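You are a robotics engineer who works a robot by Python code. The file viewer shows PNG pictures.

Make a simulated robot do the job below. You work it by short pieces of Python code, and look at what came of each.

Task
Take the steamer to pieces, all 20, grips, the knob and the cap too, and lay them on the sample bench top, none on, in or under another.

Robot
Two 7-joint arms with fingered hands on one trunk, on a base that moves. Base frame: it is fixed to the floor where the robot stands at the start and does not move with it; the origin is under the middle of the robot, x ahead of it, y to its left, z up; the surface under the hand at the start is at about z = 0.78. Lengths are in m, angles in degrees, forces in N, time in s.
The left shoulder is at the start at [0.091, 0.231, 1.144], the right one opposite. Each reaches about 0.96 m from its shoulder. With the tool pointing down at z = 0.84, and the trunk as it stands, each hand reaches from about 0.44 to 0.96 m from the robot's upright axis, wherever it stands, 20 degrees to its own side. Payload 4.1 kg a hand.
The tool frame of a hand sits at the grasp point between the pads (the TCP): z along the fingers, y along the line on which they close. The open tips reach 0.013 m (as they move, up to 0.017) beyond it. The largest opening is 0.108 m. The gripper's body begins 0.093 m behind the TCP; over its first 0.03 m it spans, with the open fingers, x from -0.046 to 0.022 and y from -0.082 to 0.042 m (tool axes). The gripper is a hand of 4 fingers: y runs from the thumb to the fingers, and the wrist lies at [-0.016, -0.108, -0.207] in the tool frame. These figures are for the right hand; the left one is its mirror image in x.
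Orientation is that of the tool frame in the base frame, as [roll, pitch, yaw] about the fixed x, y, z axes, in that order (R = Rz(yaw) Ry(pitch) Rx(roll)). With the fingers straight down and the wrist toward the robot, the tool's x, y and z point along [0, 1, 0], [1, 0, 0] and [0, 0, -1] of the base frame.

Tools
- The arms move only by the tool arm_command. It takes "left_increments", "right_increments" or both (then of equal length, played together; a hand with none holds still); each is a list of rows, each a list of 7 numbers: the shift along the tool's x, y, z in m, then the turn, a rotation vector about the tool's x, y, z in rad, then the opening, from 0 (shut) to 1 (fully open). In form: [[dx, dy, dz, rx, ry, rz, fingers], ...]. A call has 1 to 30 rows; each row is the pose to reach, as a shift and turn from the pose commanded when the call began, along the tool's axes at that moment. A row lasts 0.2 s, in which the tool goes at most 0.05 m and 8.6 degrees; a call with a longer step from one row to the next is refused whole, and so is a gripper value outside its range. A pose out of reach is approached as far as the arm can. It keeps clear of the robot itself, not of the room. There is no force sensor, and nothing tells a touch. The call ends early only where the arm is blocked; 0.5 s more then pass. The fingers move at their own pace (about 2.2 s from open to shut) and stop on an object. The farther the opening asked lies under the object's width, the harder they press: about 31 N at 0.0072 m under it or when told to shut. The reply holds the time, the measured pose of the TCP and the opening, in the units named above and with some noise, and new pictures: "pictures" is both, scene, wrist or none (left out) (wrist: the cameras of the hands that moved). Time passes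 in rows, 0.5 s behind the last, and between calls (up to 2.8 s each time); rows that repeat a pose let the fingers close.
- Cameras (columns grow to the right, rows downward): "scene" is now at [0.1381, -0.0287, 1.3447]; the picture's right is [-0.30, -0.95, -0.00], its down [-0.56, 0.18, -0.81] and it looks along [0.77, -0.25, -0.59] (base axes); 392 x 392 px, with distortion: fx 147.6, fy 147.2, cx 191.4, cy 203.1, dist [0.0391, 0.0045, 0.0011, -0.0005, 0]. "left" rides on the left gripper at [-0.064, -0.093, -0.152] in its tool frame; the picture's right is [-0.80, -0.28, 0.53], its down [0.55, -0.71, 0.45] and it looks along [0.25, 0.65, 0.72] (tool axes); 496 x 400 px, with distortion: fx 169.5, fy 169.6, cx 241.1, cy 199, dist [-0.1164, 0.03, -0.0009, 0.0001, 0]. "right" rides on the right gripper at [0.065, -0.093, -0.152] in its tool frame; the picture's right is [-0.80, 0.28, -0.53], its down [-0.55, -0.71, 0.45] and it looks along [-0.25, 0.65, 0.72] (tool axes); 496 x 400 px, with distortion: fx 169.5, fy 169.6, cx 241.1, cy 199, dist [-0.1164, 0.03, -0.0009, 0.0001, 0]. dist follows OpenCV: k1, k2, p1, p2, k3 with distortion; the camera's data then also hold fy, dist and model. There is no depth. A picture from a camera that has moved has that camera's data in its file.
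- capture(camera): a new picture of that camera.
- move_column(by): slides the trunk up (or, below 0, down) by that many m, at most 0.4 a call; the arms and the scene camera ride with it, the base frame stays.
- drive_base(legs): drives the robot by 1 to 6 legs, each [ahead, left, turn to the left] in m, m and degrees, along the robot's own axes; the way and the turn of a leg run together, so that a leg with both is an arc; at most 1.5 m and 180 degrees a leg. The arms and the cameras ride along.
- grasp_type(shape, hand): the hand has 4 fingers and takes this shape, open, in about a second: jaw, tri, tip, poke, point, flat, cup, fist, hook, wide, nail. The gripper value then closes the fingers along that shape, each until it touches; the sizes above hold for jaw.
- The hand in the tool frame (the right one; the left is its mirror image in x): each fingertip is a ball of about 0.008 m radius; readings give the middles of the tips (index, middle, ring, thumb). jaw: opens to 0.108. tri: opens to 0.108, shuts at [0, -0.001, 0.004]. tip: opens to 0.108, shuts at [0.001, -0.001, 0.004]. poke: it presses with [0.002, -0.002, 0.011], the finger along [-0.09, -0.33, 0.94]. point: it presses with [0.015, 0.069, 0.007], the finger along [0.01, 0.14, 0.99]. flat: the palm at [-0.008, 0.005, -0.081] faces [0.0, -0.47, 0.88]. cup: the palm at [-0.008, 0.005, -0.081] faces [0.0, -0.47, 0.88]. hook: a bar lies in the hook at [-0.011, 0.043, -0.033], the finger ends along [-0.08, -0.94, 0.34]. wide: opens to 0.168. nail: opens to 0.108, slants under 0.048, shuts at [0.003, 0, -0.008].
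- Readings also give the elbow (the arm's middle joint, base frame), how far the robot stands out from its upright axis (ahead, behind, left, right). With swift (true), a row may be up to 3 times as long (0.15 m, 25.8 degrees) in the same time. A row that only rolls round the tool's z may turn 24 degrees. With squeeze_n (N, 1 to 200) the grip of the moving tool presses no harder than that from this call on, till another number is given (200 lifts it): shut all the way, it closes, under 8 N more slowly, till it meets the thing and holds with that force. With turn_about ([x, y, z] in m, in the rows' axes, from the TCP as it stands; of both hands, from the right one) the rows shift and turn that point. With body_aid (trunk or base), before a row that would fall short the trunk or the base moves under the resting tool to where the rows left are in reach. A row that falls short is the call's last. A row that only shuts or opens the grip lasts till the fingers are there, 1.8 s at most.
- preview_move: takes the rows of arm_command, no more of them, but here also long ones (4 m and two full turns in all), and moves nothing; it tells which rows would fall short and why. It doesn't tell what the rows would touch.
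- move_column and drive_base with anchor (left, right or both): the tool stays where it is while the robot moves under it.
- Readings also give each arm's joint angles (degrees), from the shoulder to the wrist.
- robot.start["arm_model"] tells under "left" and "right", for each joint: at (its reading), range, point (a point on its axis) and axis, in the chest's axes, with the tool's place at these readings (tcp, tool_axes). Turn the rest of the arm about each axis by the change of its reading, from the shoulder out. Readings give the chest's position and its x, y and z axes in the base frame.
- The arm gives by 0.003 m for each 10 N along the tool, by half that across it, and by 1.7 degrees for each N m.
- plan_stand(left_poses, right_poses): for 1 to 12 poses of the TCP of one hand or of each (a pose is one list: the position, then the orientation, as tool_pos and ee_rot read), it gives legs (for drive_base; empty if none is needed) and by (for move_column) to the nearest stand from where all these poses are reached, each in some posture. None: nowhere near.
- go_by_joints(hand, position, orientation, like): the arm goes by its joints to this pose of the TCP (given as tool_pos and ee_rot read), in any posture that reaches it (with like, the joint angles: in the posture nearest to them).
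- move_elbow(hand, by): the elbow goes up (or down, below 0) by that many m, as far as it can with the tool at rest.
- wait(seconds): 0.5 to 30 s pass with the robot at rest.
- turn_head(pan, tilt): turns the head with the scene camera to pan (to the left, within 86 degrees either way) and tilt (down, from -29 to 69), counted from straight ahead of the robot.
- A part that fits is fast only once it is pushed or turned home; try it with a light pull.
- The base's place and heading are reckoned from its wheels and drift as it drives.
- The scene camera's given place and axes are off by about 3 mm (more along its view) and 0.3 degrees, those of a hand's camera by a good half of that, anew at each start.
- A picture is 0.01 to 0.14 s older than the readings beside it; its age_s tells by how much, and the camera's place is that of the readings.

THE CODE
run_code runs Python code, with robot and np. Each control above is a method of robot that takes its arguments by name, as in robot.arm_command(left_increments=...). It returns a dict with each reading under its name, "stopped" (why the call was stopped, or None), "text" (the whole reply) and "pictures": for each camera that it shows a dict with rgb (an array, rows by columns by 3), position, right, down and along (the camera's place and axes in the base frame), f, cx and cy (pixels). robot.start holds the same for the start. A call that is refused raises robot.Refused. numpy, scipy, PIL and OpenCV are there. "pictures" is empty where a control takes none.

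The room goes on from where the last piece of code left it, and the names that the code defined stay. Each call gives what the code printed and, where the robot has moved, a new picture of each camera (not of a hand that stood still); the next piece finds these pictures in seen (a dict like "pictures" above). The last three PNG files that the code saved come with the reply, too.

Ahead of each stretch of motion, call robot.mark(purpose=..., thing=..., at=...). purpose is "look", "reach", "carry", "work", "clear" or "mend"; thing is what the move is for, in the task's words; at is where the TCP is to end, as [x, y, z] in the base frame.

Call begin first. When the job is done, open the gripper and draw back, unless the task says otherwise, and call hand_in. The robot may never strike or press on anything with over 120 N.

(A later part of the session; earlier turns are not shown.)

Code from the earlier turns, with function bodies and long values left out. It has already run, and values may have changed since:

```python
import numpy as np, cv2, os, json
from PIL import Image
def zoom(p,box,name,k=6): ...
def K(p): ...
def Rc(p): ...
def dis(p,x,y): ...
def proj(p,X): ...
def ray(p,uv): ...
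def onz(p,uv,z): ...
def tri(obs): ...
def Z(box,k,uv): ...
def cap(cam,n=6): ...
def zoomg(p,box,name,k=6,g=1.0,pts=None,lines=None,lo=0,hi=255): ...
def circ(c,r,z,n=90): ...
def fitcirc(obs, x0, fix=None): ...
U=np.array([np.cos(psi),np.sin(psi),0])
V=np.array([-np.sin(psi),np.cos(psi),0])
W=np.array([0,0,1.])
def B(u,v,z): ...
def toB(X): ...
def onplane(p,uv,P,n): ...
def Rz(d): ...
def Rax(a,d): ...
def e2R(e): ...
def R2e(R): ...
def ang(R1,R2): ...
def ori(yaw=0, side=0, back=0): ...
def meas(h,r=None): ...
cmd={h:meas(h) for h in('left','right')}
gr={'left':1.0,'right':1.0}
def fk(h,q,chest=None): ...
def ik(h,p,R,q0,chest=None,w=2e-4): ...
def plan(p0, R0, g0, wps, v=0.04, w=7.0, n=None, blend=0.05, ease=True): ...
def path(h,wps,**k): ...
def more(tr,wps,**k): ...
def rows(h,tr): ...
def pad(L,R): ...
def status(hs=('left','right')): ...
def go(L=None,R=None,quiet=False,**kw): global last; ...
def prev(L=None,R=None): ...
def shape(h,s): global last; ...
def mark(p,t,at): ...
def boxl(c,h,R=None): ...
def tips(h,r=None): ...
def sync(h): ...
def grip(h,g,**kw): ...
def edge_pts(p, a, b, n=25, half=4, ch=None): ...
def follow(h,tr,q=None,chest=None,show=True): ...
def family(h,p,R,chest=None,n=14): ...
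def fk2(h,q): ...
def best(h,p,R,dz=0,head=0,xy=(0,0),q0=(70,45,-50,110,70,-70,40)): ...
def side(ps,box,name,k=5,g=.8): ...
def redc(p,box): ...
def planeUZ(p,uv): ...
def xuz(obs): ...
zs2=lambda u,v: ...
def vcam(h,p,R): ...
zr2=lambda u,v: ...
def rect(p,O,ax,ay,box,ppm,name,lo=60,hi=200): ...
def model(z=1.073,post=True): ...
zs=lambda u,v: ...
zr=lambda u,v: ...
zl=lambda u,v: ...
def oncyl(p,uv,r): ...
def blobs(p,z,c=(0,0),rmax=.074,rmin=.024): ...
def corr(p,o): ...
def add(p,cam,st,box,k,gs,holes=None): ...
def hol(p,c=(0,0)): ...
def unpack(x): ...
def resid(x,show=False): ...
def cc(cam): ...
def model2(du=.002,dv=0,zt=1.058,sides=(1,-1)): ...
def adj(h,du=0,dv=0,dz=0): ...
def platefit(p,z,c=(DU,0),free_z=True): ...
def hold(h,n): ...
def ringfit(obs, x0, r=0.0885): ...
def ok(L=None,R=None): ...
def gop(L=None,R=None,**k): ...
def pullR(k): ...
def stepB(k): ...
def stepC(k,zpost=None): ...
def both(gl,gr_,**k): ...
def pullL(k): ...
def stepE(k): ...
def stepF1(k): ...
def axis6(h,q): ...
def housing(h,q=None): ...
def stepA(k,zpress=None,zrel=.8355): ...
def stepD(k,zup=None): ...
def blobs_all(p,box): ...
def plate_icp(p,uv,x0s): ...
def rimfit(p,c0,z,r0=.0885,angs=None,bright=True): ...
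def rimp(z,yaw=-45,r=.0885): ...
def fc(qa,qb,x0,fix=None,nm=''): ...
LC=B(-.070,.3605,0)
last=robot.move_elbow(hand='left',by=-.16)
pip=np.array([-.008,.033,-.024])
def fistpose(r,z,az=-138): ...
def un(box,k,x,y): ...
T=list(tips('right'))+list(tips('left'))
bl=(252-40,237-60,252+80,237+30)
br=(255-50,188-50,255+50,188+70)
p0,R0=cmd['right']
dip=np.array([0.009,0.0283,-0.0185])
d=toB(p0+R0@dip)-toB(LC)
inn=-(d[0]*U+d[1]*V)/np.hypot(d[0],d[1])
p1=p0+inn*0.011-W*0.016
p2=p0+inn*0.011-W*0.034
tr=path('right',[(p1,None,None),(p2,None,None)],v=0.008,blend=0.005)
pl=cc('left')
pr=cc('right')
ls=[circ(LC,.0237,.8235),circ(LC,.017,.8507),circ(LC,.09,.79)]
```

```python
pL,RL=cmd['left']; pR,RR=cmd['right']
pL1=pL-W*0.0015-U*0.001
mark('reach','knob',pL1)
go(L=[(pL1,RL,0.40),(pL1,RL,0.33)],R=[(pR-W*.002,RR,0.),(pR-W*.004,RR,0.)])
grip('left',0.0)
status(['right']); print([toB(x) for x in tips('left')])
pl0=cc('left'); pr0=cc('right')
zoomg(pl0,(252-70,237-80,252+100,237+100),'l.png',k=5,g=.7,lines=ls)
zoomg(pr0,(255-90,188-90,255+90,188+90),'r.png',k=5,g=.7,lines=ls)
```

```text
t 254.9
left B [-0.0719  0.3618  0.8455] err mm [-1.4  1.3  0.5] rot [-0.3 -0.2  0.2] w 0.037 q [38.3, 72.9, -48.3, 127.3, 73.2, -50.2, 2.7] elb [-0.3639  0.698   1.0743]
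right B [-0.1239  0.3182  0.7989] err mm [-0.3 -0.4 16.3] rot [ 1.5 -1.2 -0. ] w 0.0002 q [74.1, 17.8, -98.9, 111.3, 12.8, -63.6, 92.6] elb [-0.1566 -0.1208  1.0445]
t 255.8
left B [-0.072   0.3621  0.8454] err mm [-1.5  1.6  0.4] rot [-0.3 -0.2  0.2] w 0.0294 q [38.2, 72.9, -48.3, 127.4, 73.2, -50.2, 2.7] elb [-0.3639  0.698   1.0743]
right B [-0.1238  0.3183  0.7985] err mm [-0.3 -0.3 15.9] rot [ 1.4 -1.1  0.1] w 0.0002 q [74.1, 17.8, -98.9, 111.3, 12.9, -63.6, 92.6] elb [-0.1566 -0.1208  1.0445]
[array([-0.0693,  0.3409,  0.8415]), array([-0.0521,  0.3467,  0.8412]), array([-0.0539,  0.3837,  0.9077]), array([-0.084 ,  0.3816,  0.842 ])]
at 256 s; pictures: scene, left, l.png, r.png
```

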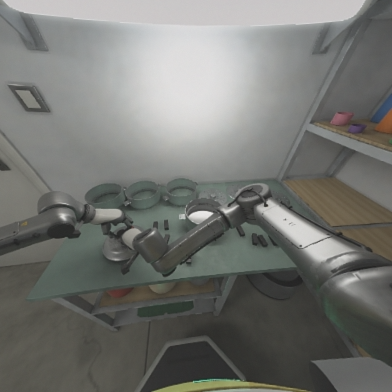

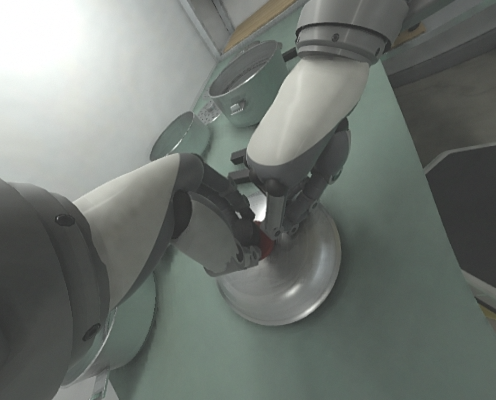

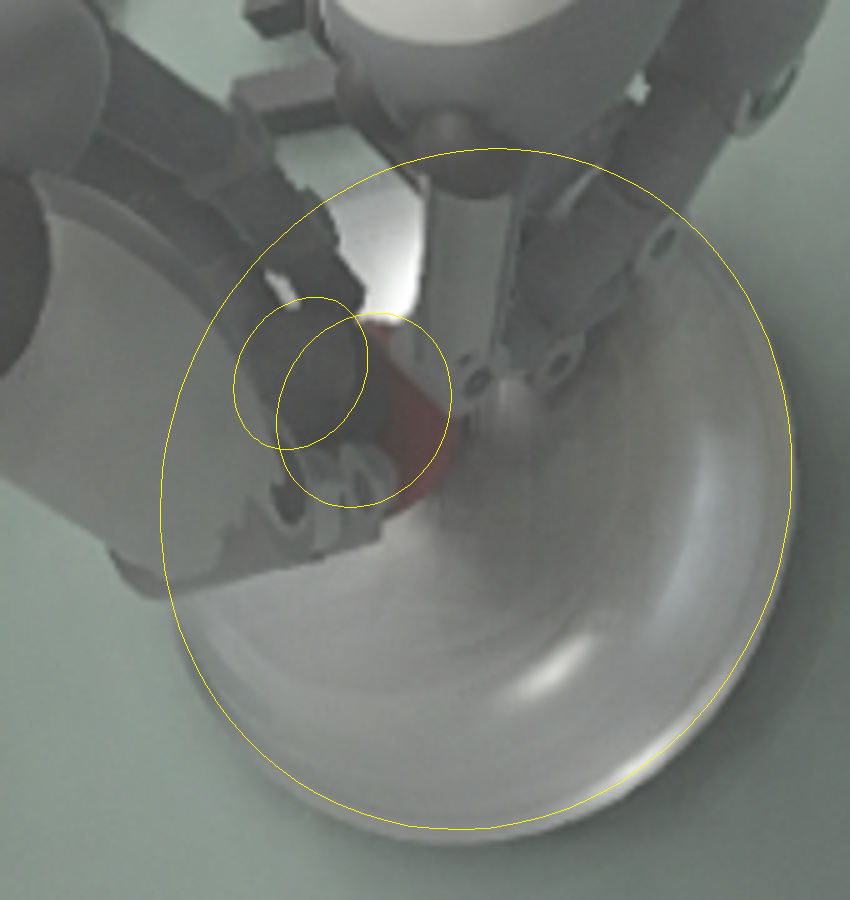

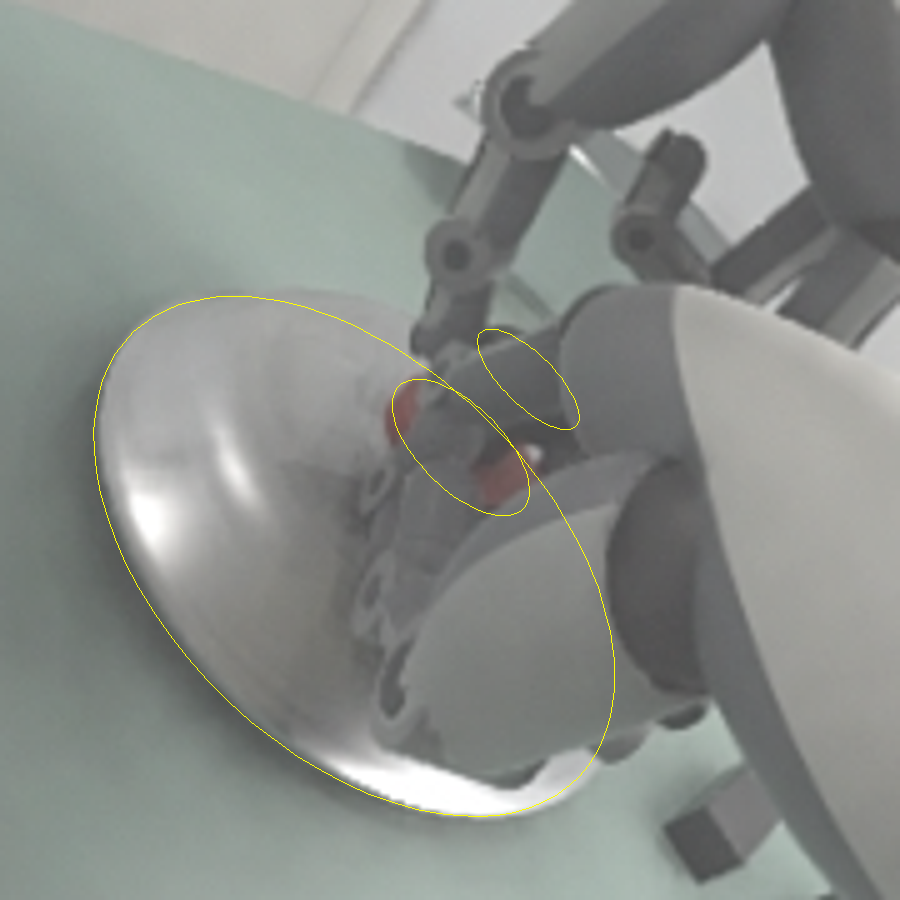

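```python
pL,RL=cmd['left']
p1=pL+W*0.012
mark('work','knob',p1)
go(L=path('left',[(p1,ori(-45),None)],n=5))
status(['right']); print([toB(x) for x in tips('left')])
pl1=cc('left'); pr1=cc('right')
side([pl0,pl1],(252-60,237-60,252+90,237+100),'l.png',k=4,g=.7)
side([pr0,pr1],(255-90,188-70,255+50,188+90),'r.png',k=4,g=.7)
```

```text
t 257.3
left B [-0.0722  0.362   0.8516] err mm [-1.7  1.5 -5.4] rot [-0.3 -0.1 -0.3] w 0.0229 q [35.2, 72.1, -46.6, 131.1, 59.8, -53.4, 22.0] elb [-0.3747  0.699   1.0612]
right B [-0.1244  0.3189  0.7997] err mm [-0.8  0.3 17.1] rot [ 1.4 -1.3  0.1] w 0.0002 q [74.2, 17.8, -98.9, 111.4, 12.7, -63.8, 92.7] elb [-0.1587 -0.1181  1.0449]
[array([-0.0665,  0.3416,  0.8474]), array([-0.0495,  0.3534,  0.848 ]), array([-0.0559,  0.3847,  0.923 ]), array([-0.0881,  0.3785,  0.8482])]
at 257 s; pictures: scene, left, l.png, r.png
```

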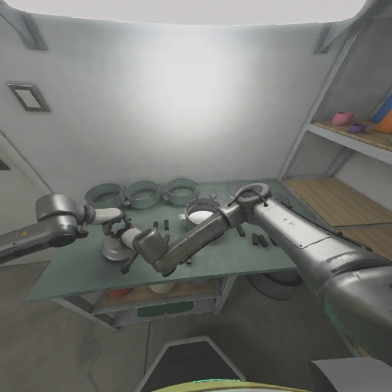

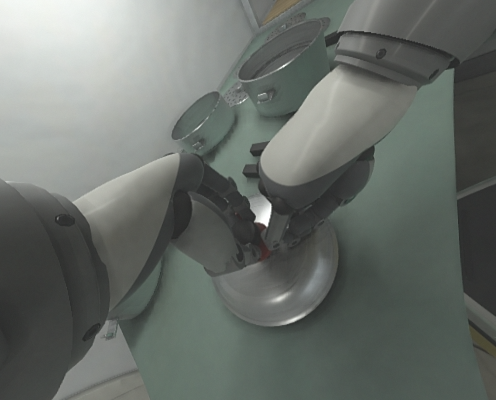

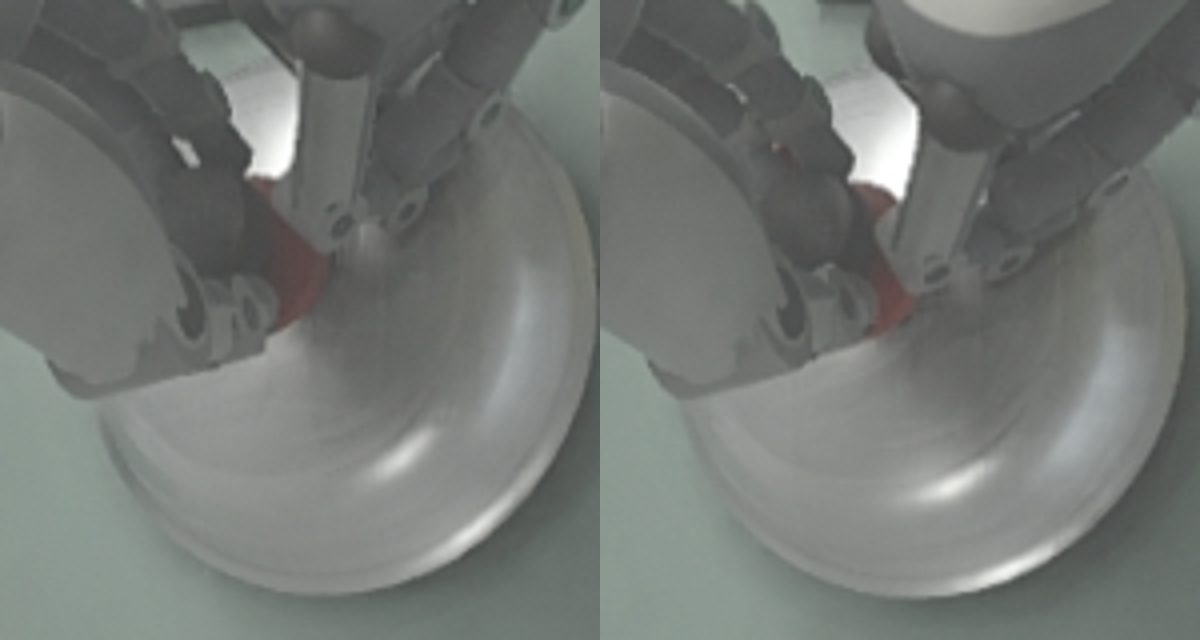

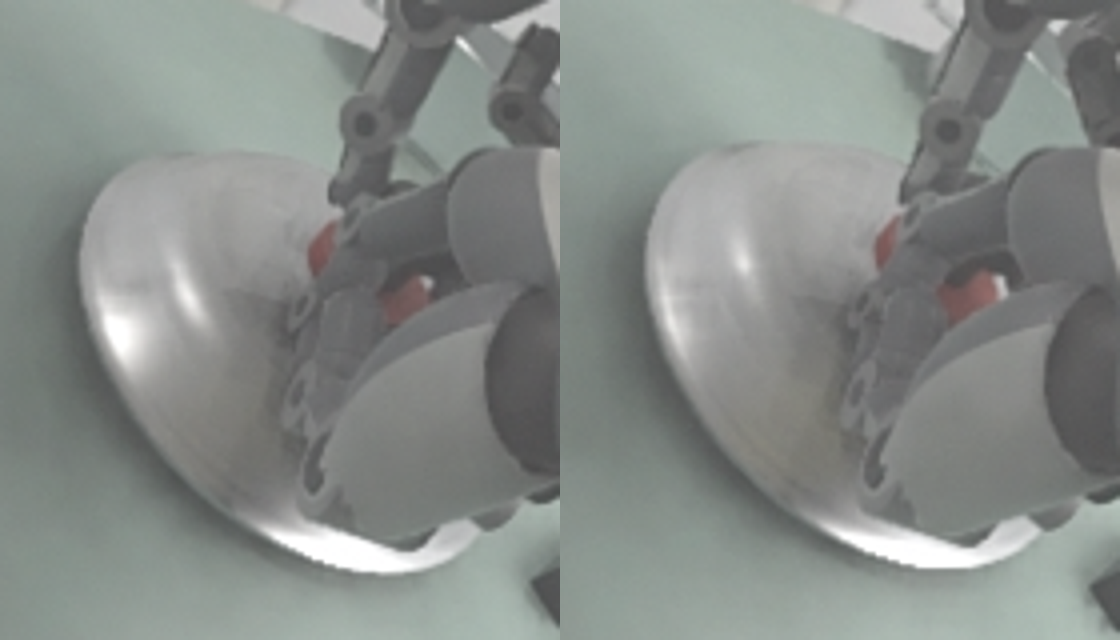

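```python
print([(j['range']) for j in robot.start['arm_model']['left']['joints']] if 'joints' in robot.start['arm_model']['left'] else robot.start['arm_model']['left'])
pk=cmd['left'][0]-W*0.014
for y in (0,20,40,60,80,100,-80,-100,-120):
    tr=path('left',[(pk,ori(y),None)],w=8,ease=False)
    r=robot.preview_move(left_increments=rows('left',tr))
    print(y,r['text'][:250])
```

```text
{'at': [102.56, 34.34, -40.61, 89.08, 67.72, -115.49, 65.62], 'range': [[-66.0, 170.0], [-23.0, 147.0], [-147.0, 147.0], [2.0, 144.0], [-164.0, 164.0], [-115.0, 115.0], [-172.0, 172.0]], 'point': [[0.0662, 0.1674, 0.0003], [0.0874, 0.2332, 0.0255], [0.1944, 0.2586, 0.0587], [0.4448, 0.2917, 0.1538], [0.4779, 0.2124, 0.2228], [0.533, 0.055, 0.3867], [0.5664, 0.055, 0.3429]], 'axis': [[0.001, -0.9558, -0.294], [-0.2206, -0.287, 0.9322], [-0.9317, -0.2207, -0.2885], [0.3626, -0.5208, -0.7728], [-0.0354, 0.821, -0.5698], [-0.7243, -0.414, -0.5515], [-0.6064, 0.0016, 0.7952]], 'slides': [False, False, False, False, False, False, False], 'tcp': [0.6424, 0.0384, 0.1804], 'tool_axes': [[-0.0001, 1.0, -0.002], [1.0, 0.0001, 0.0057], [0.0057, -0.002, -1.0]]}
0 every row is in reach
left fingertips at the last pose, as now bent (base frame): [[0.587, 0.136, 0.84], [0.596, 0.154, 0.84], [0.574, 0.177, 0.915], [0.551, 0.156, 0.841]]
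20 every row is in reach
left fingertips at the last pose, as now bent (base frame): [[0.591, 0.142, 0.84], [0.593, 0.162, 0.84], [0.565, 0.176, 0.915], [0.55, 0.148, 0.841]]
40 every row is in reach
left fingertips at the last pose, as now bent (base frame): [[0.592, 0.149, 0.84], [0.587, 0.169, 0.84], [0.556, 0.172, 0.915], [0.552, 0.141, 0.841]]
60 every row is in reach
left fingertips at the last pose, as now bent (base frame): [[0.591, 0.156, 0.84], [0.58, 0.173, 0.84], [0.549, 0.166, 0.915], [0.556, 0.135, 0.841]]
80 every row is in reach
left fingertips at the last pose, as now bent (base frame): [[0.588, 0.162, 0.84], [0.571, 0.174, 0.84], [0.545, 0.157, 0.915], [0.562, 0.13, 0.841]]
100 left hand would fall short: row 18, 19 (row 18: joint 6, 7 at its end (1 is at the shoulder); short by 0.001 m and 6.0 degrees; another posture of the arm reaches the last pose; with body_aid the robot looks for a place from which the rows are in rea
-80 every row is in reach
left fingertips at the last pose, as now bent (base frame): [[0.561, 0.132, 0.84], [0.58, 0.127, 0.84], [0.599, 0.152, 0.915], [0.574, 0.172, 0.841]]
-100 every row is in reach
left fingertips at the last pose, as now bent (base frame): [[0.555, 0.137, 0.84], [0.572, 0.126, 0.84], [0.598, 0.143, 0.915], [0.581, 0.17, 0.841]]
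-120 every row is in reach
left fingertips at the last pose, as now bent (base frame): [[0.552, 0.144, 0.84], [0.564, 0.127, 0.84], [0.594, 0.134, 0.915], [0.588, 0.165, 0.841]]
at 257 s; pictures: scene
```

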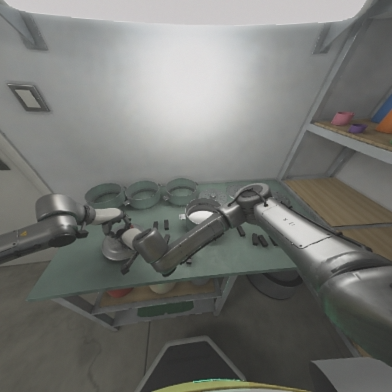

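```python
pl2=cc('left'); pr2=cc('right')
side([pr0,pr2],(225,150,290,215),'r.png',k=10,g=.6)
side([pl0,pl2],(225,200,290,270),'l.png',k=10,g=.55)
ls=[circ(LC,.0237,.8235),circ(LC,.017,.8507),circ(LC,.09,.79),circ(LC,.086,.7815)]
a=zoomg(pr0,(165,120,300,280),'a.png',k=5,g=.8,lines=ls); b=zoomg(pr2,(165,120,300,280),'b.png',k=5,g=.8,lines=ls)
im=Image.new('RGB',(a.width*2,a.height)); im.paste(a,(0,0)); im.paste(b,(a.width,0)); im.save('s.png'); os.remove('a.png'); os.remove('b.png')
```

```text
at 257 s; pictures: r.png, l.png, s.png
```

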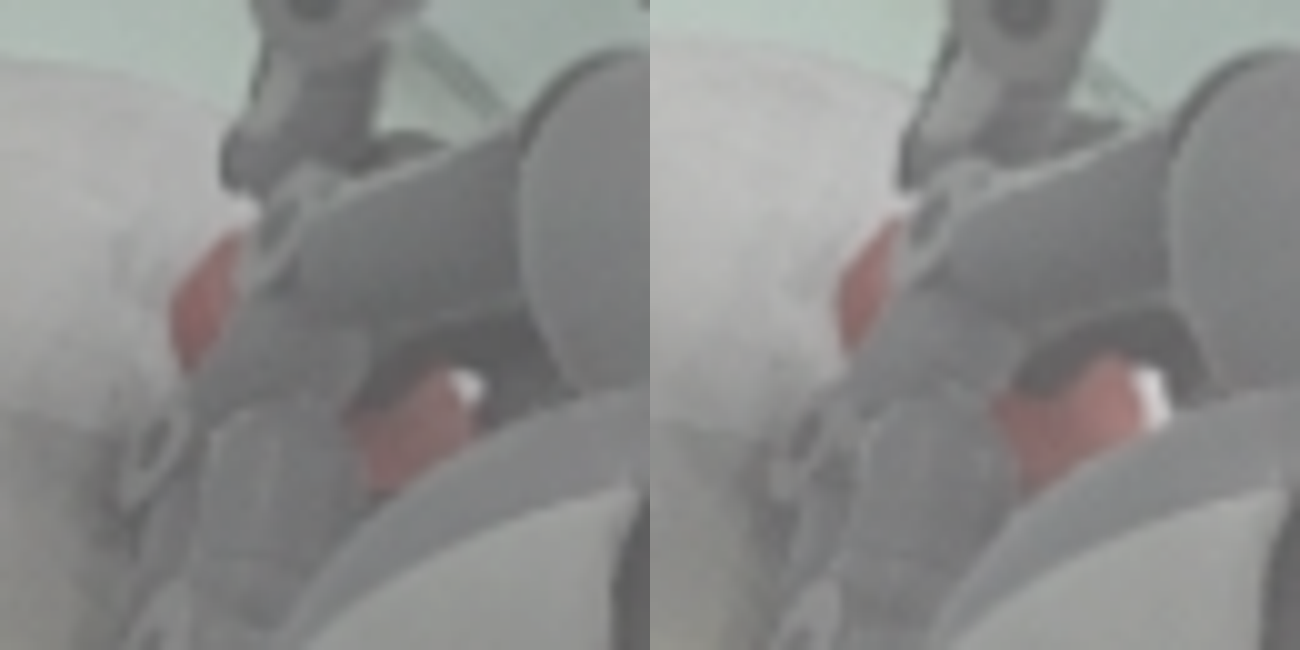

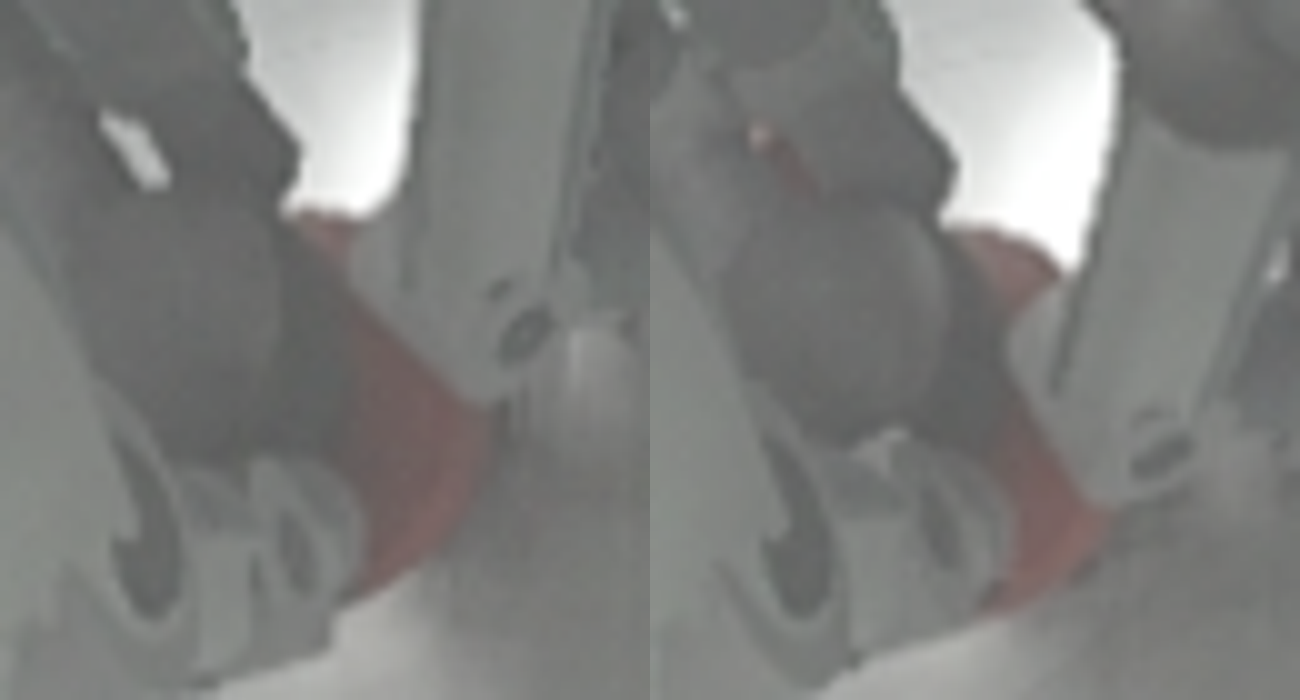

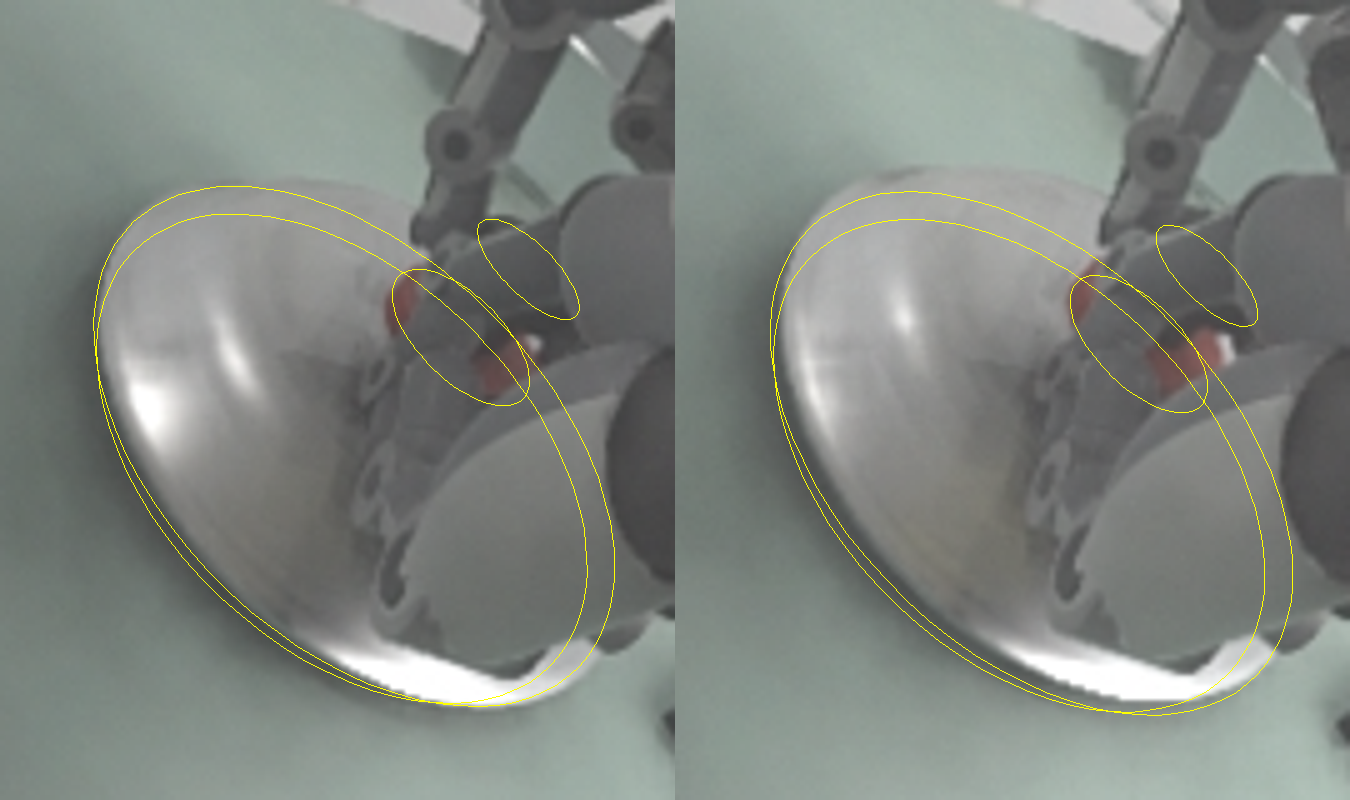

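```python
pL,RL=cmd['left']; pR,RR=cmd['right']
pk=pL-W*0.013
print(toB(pk))
# axis of the knob in the tool frame (centre of the three tips' circle)
T=np.array(last['left_fingertips'])[[0,1,3]]; print(T)
tl=path('left',[(pk,None,None)],n=2)
tl+= [tl[-1]]*2
tl=more(tl,[(pk,ori(75),None)],w=8)
trr=hold('right',1)
trr=more(trr,[(pR+W*0.035,None,None),(B(-0.17,0.15,0.86),None,None)],v=0.04,blend=0.02)
print(len(tl),len(trr))
q=follow('left',tl); print(housing('left',q)); follow('right',trr)
for i in range(0,len(trr)): print(i,toB(trr[i][0]),round(ang(tl[i][1],ori(-45)),1))
ok(tl,trr)
```

```text
[-0.0705  0.3605  0.844 ]
[[-0.0103  0.0185  0.0043]
 [ 0.0101  0.0221  0.0037]
 [ 0.0003 -0.0229  0.0033]]
21 8
[  69.   54.  -82.  127.   64. -115.  162.] maxerr 0.0 elb [-0.22  0.58  1.11] wr [-0.11  0.29  1.01]
(array([-0.21 ,  0.261,  1.033]), 0.992)
[  74.   44. -101.  140.   10.  -67.   91.] maxerr 0.0 elb [-0.19 -0.28  1.1 ] wr [-0.24  0.07  1.01]
0 [-0.1235  0.3186  0.7826] 0.0
1 [-0.1236  0.3185  0.8021] 0.0
2 [-0.1286  0.3001  0.8223] 0.0
3 [-0.1387  0.2635  0.8315] 0.0
4 [-0.1488  0.2269  0.8407] 3.9
5 [-0.1589  0.1903  0.8499] 10.8
6 [-0.1665  0.1628  0.8568] 18.6
7 [-0.17  0.15  0.86] 26.3
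at 257 s; pictures: scene
```

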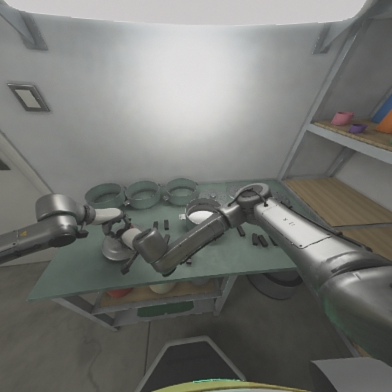

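```python
ck=np.array([0.002,0,0])
KC=pk+RL@ck
def twist(y0,y1,KC,w=8.2,dz=0.):
    n=int(np.ceil(abs(y1-y0)/w+1.3)); wt=np.ones(n); wt[0]=.5; wt[1]=.9; wt[-1]=.4; wt[-2]=.85
    s=np.cumsum(wt)/wt.sum()
    return [(KC+W*dz*t-ori(y0+(y1-y0)*t)@ck,ori(y0+(y1-y0)*t),gr['left']) for t in s]
tl=path('left',[(pk,None,None)],n=2); tl+=[tl[-1]]*2
tl+=twist(-45,70,KC)
mark('work','knob',tl[-1][0])
gop(tl,trr)
print(last['left_fingertips'])
pl=cc('left'); pr=cc('right'); ps=cc('scene')
def views(X=None,hw=(90,60,40),ls=None,g=.7):
    X=LC+W*0.83 if X is None else X
    for nm,p,h in (('l',pl,hw[0]),('r',pr,hw[1]),('s',ps,hw[2])):
        c=np.array(proj(p,X)).ravel().astype(int)
        zoomg(p,(c[0]-h,c[1]-h,c[0]+h,c[1]+h),nm+'.png',k=800/(2*h),g=g,lines=ls)
views()
```

```text
t 262.6
left B [-0.0648  0.3619  0.8467] err mm [2.4 0.6 2.7] rot [-0.  -0.2 -0.2] w 0.0227 q [66.0, 54.4, -78.9, 128.8, 58.6, -116.0, 156.4] elb [-0.225   0.5934  1.0952]
right B [-0.1699  0.148   0.8598] err mm [ 0.1 -2.  -0.2] rot [-0.2 -0.1 -0.2] w 0.0002 q [74.3, 43.8, -101.0, 141.1, 9.9, -68.6, 91.3] elb [-0.1861 -0.2821  1.1053]
[[-0.0098, 0.0196, 0.0038], [0.0101, 0.0221, 0.0037], [0.0274, -0.0043, -0.0715], [0.0003, -0.0229, 0.0033]]
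at 263 s; pictures: scene, right, left, l.png, r.png, s.png
```

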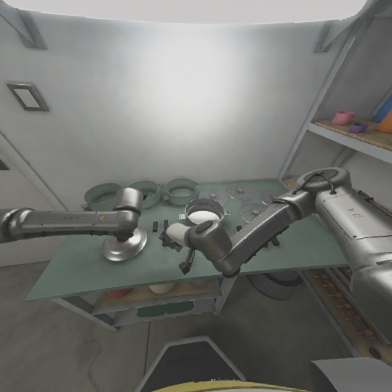

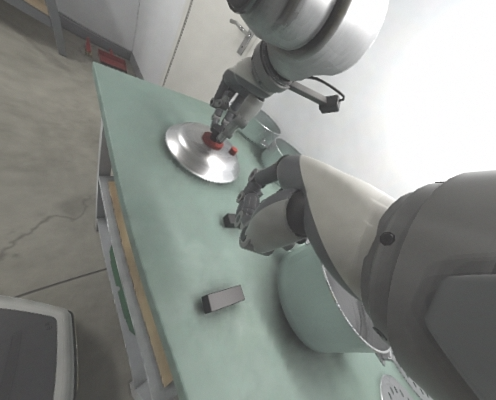

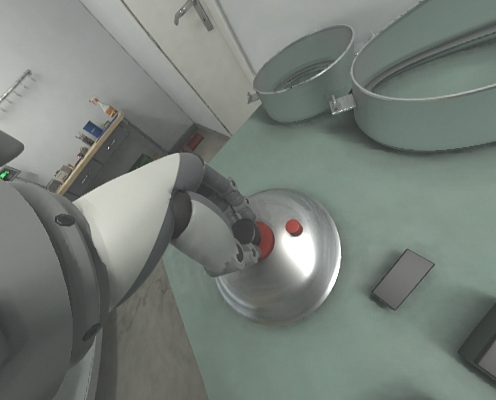

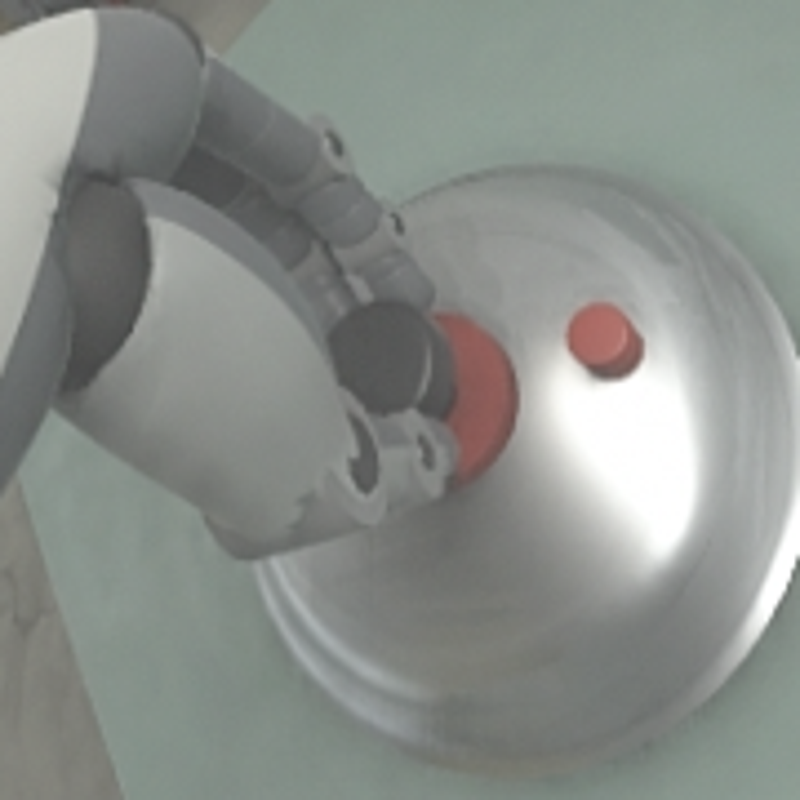

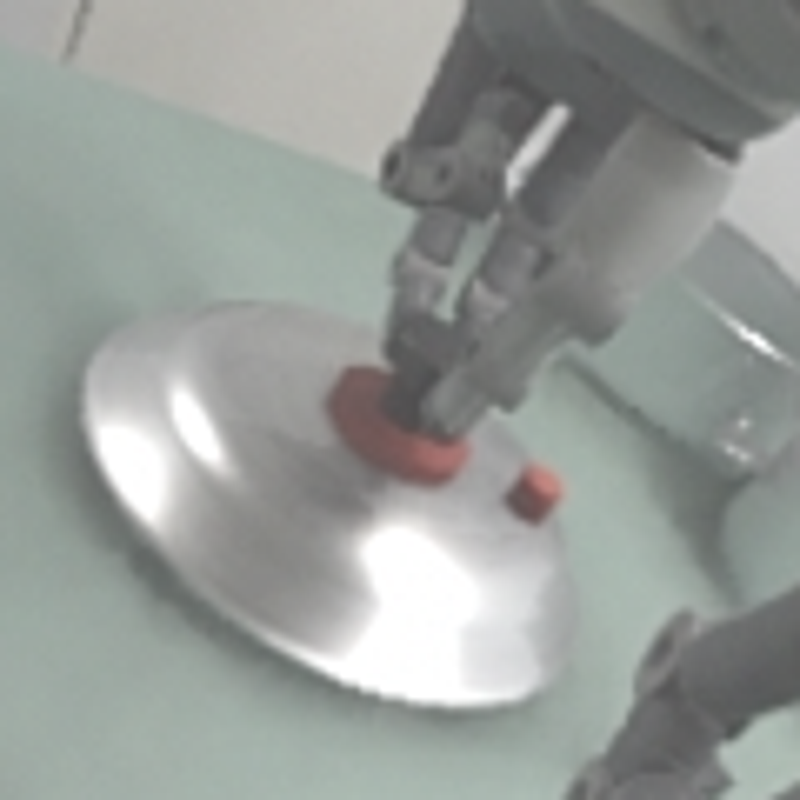

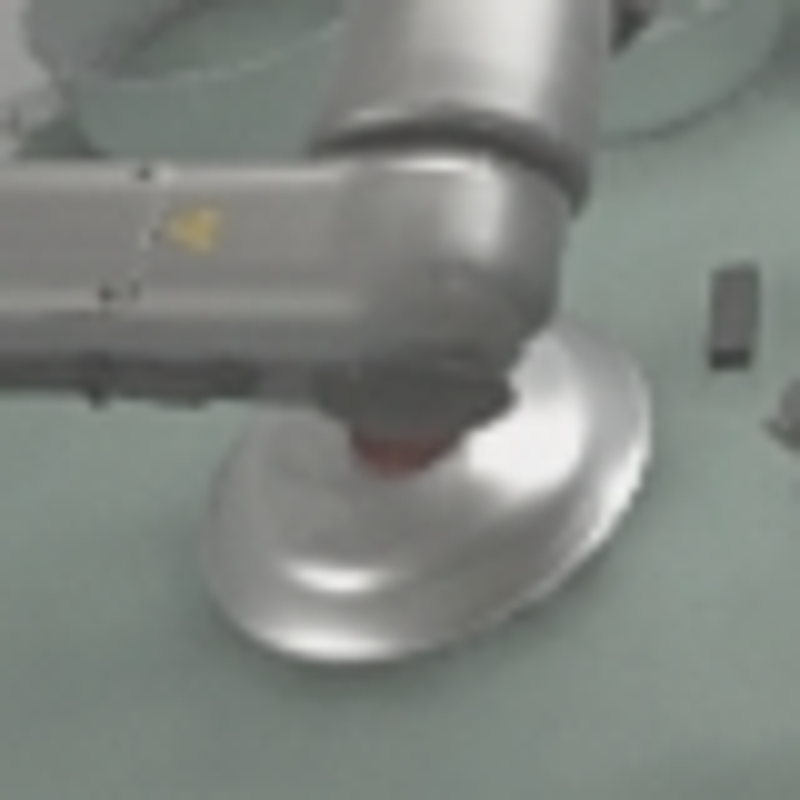

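```python
def boxof(p,X,h):
    c=np.array(proj(p,X)).ravel().astype(int); return (c[0]-h,c[1]-h,c[0]+h,c[1]+h)
b1=boxof(pl,LC+W*.83,90); b2=boxof(pr,LC+W*.83,60); k1=800/180;k2=800/120
cp=onz(pl,un(b1,k1,599,333),.8294); print('cap',toB(cp))
X,e=tri([(pl,un(b1,k1,599,333)),(pr,un(b2,k2,541,478))]); print(toB(X),e)
P=[(440,312),(470,320),(500,345),(515,380),(517,415),(500,455),(475,478)]
c,e=fitcirc([(pl,un(b1,k1,*q)) for q in P],[LC[0],LC[1],.0237,.8195],{2:.0237,3:.8185}); print('disc',toB(np.array([c[0],c[1],0])),e)
d=toB(cp)-toB(np.array([c[0],c[1],0])); print(np.hypot(d[0],d[1]),np.degrees(np.arctan2(d[1],d[0])))
LC2=np.array([c[0],c[1],0])
ls=[circ(LC2,.0237,.8235),circ(LC2,.0237,.8155),circ(LC2,.017,.8507),circ(LC2,.017,.8394),circ(LC2,.09,.79)]
zoomg(pl,boxof(pl,LC+W*.83,40),'l.png',k=12,g=.6,lines=ls)
zoomg(pl,boxof(pl,LC+W*.83,40),'l2.png',k=12,g=.6)
zoomg(pr,boxof(pr,LC+W*.83,25),'r.png',k=18,g=.6,lines=ls)
```

```text
cap [-0.0249  0.333   0.8294]
[-0.0256  0.3343  0.8301] [array([-1.5, -0.4]), array([0.4, 0.7])]
disc [-0.0654  0.3612  0.    ] [ 1.9  0.  -0.9 -0.7  0.4  0.9  0.8]
0.0492943386455769 -34.82630630315816
at 263 s; pictures: l.png, l2.png, r.png
```

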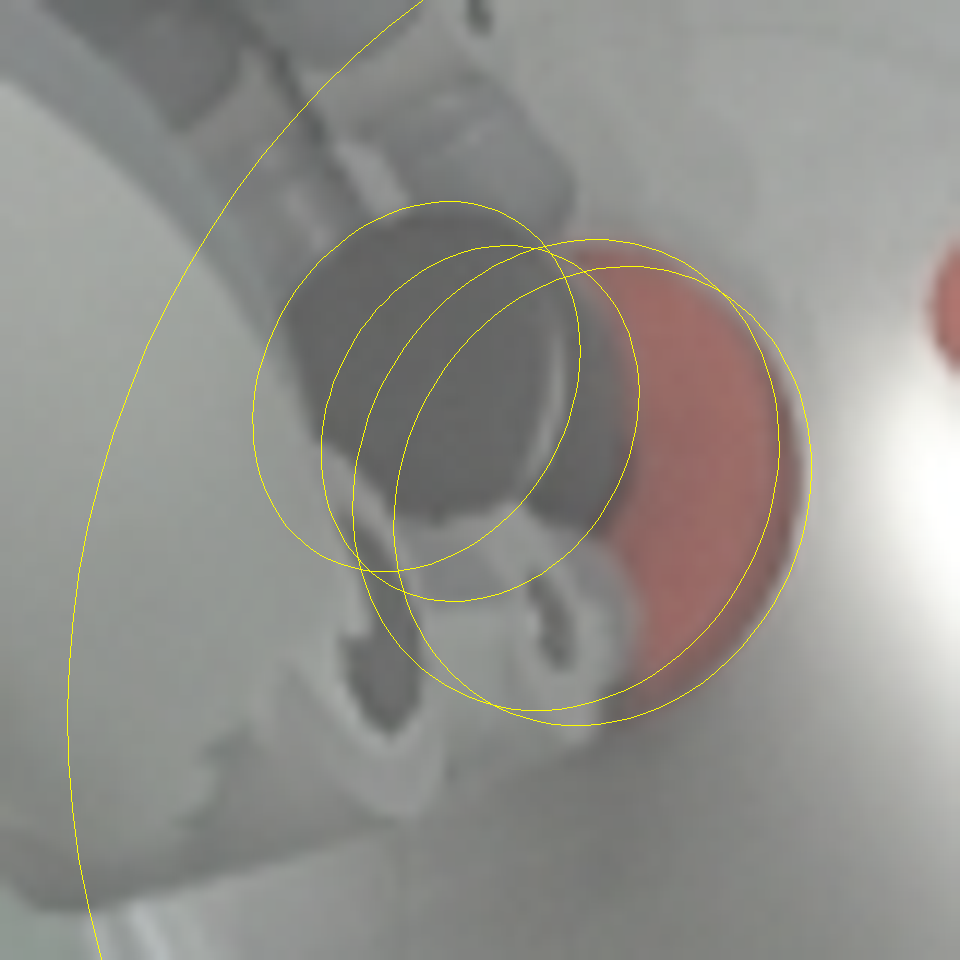

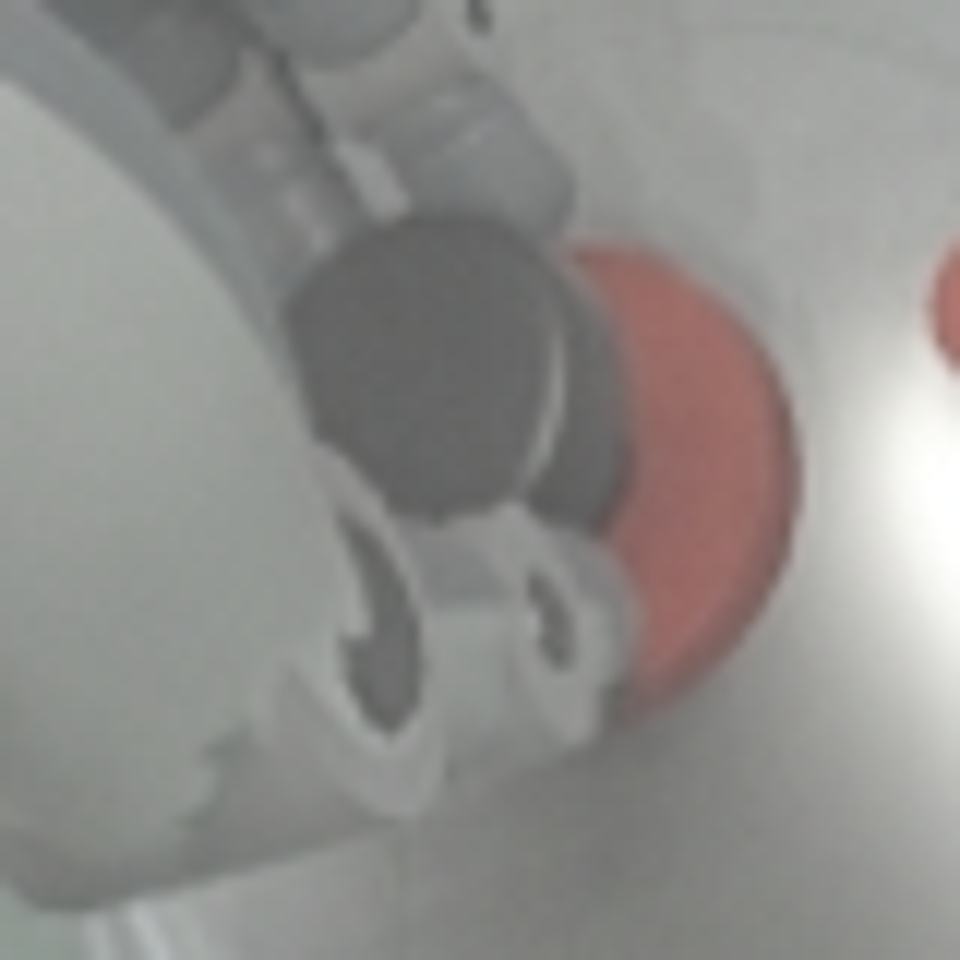

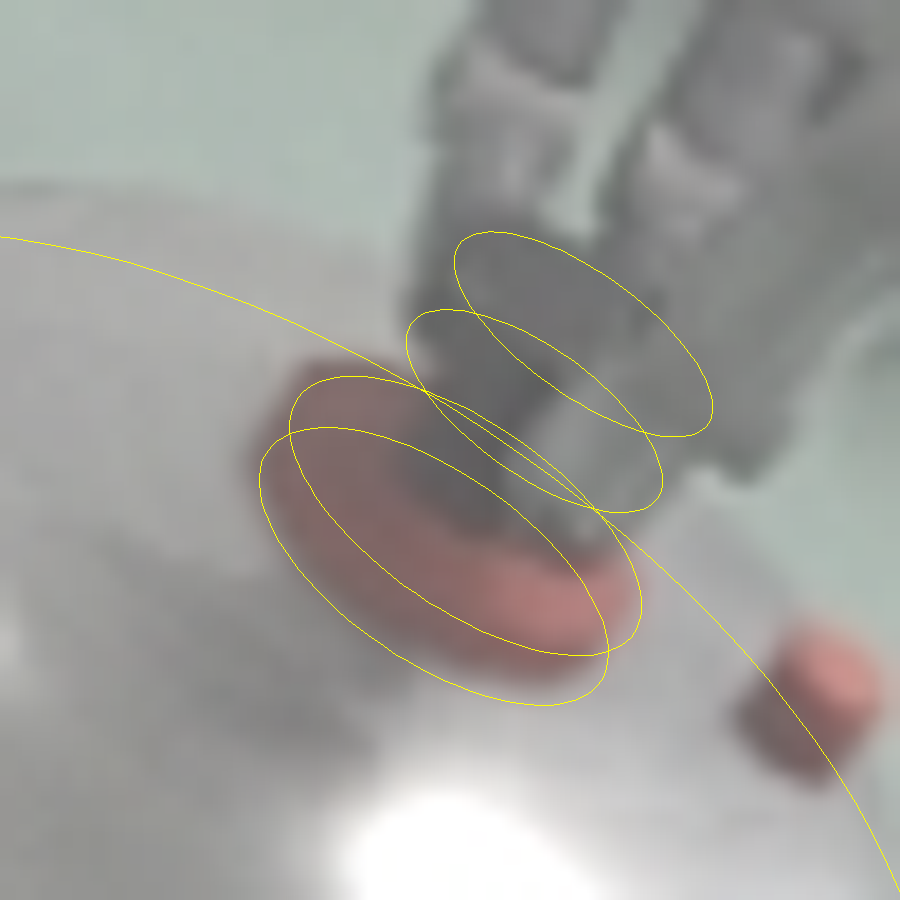

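```python
plA=pl; prA=pr
p,R=cmd['left']; p=p+W*0.0025
mark('reach','knob',p)
go(L=[(p,R,0.42)]*2)
def roll(h,y0,y1,w=16):
    n=int(np.ceil(abs(y1-y0)/w+1.3)); wt=np.ones(n); wt[0]=.5; wt[1]=.9; wt[-1]=.4; wt[-2]=.85
    return [(cmd[h][0],ori(y0+(y1-y0)*t),gr[h]) for t in np.cumsum(wt)/wt.sum()]
tl=roll('left',70,-105)
q=follow('left',tl); print(housing('left',q), len(tl))
ok(tl)
```

```text
t 264.2
left B [-0.0672  0.3609  0.847 ] err mm [ 0.  -0.3  0.5] rot [ 0.  -0.1 -0.2] w 0.0467 q [67.8, 54.6, -81.0, 129.2, 59.8, -114.7, 157.7] elb [-0.2204  0.587   1.1073]
[ 76.  71. -86. 108. 127. -53. -69.] maxerr 0.0 elb [-0.27  0.65  1.19] wr [-0.03  0.43  1.01]
(array([-0.075,  0.4  ,  1.108]), 1.073) 13
at 264 s; pictures: scene, left
```

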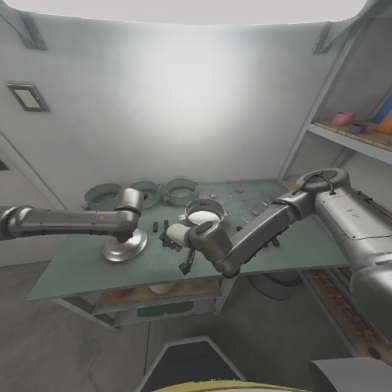

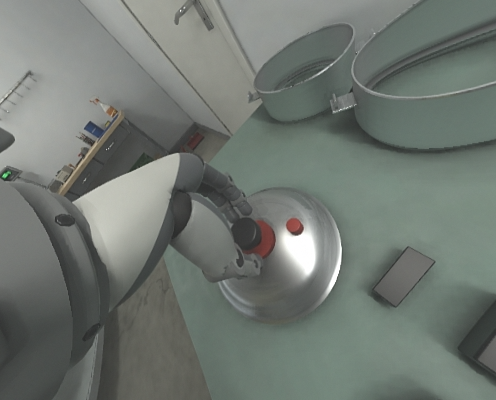

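```python
plB=cc('left'); prB=cc('right')
go(L=roll('left',70,-105,14))
pl=cc('left'); pr=cc('right'); ps=cc('scene')
views(hw=(60,40,40))
```

```text
t 267.7
left B [-0.0668  0.3608  0.8467] err mm [ 0.4 -0.4  0.2] rot [-0.3 -0.3 -0.2] w 0.0468 q [80.5, 71.5, -90.8, 108.8, 129.6, -51.3, -71.4] elb [-0.2742  0.6454  1.2081]
at 268 s; pictures: scene, left, l.png, r.png, s.png
```

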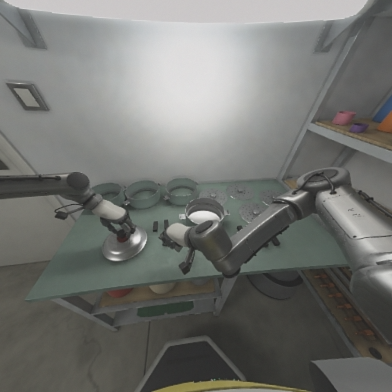

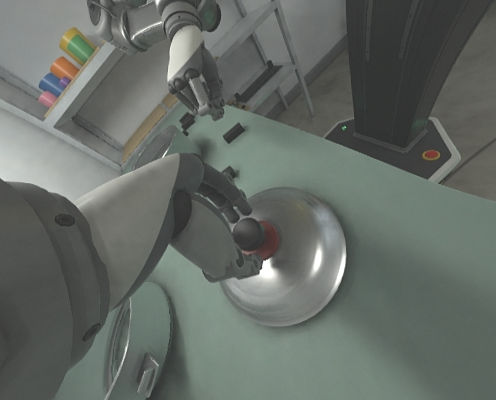

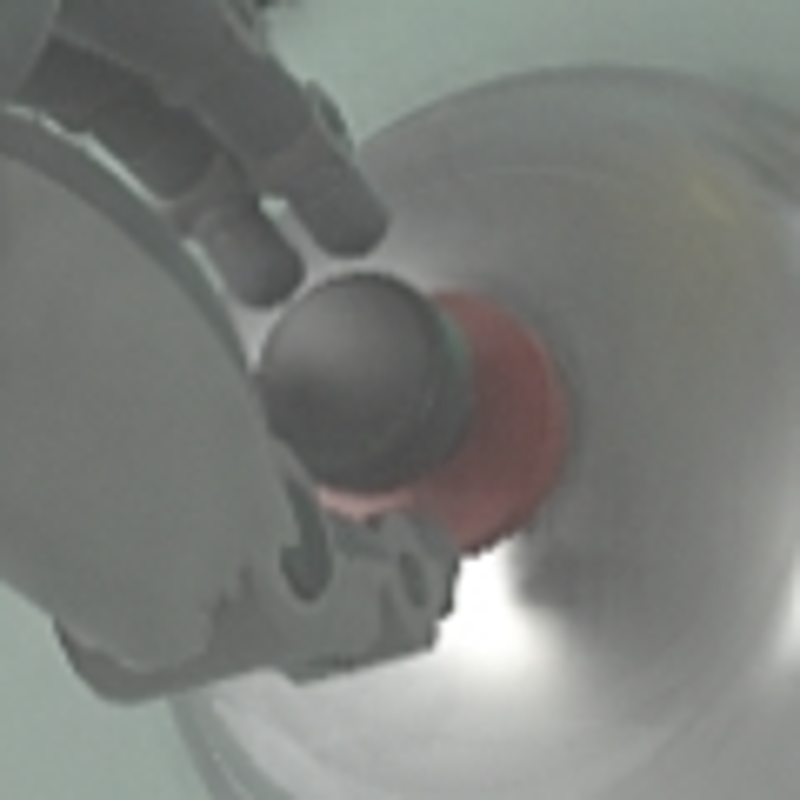

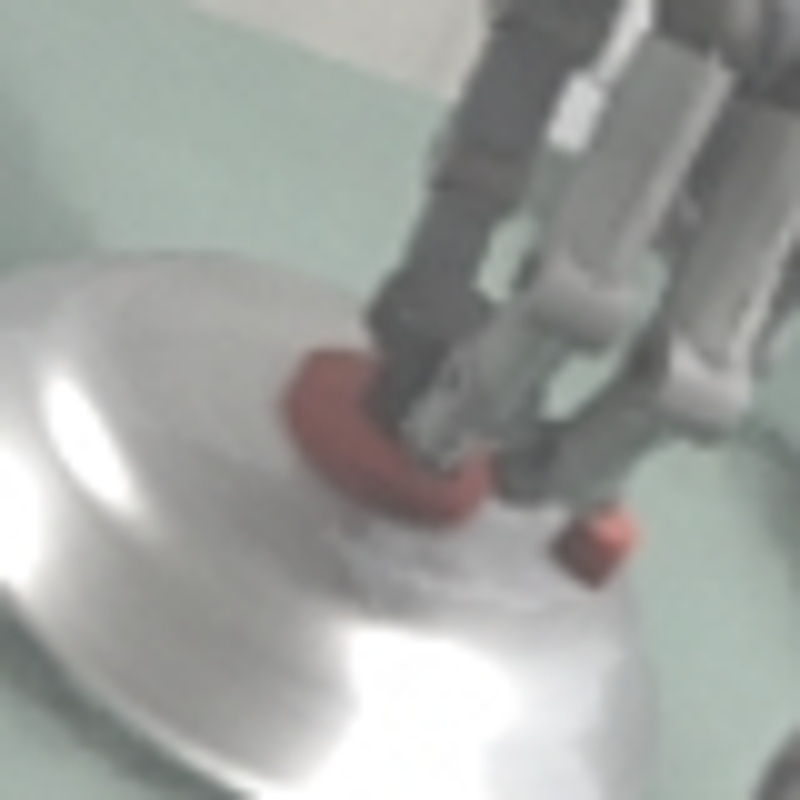

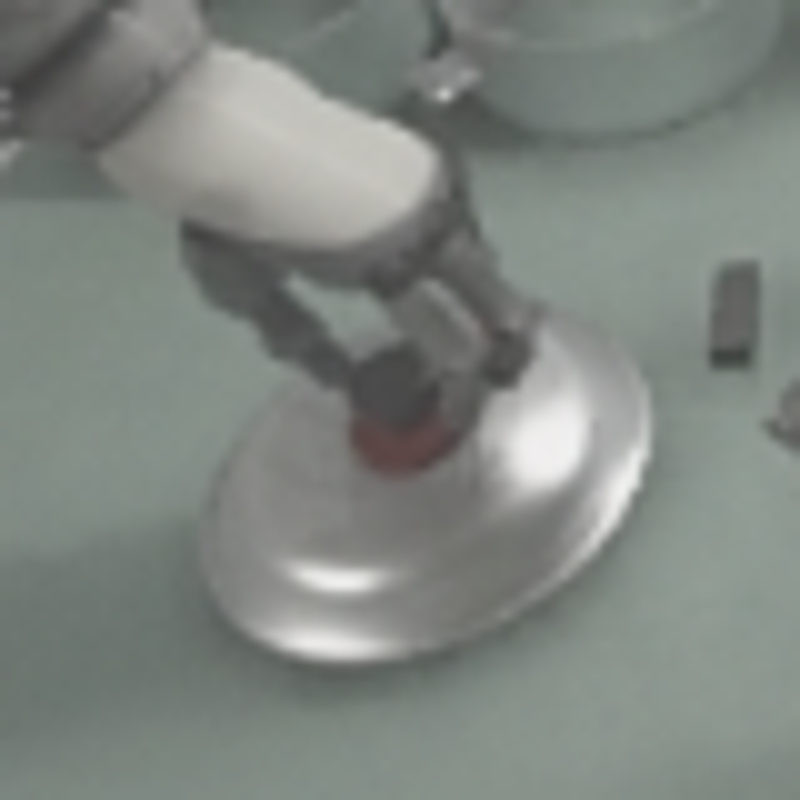

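```python
plC=pl; prC=pr
bx=(222,205,292,275)
side([plB,plC],bx,'l.png',k=10,g=.6)
```

```text
at 268 s; pictures: l.png
```

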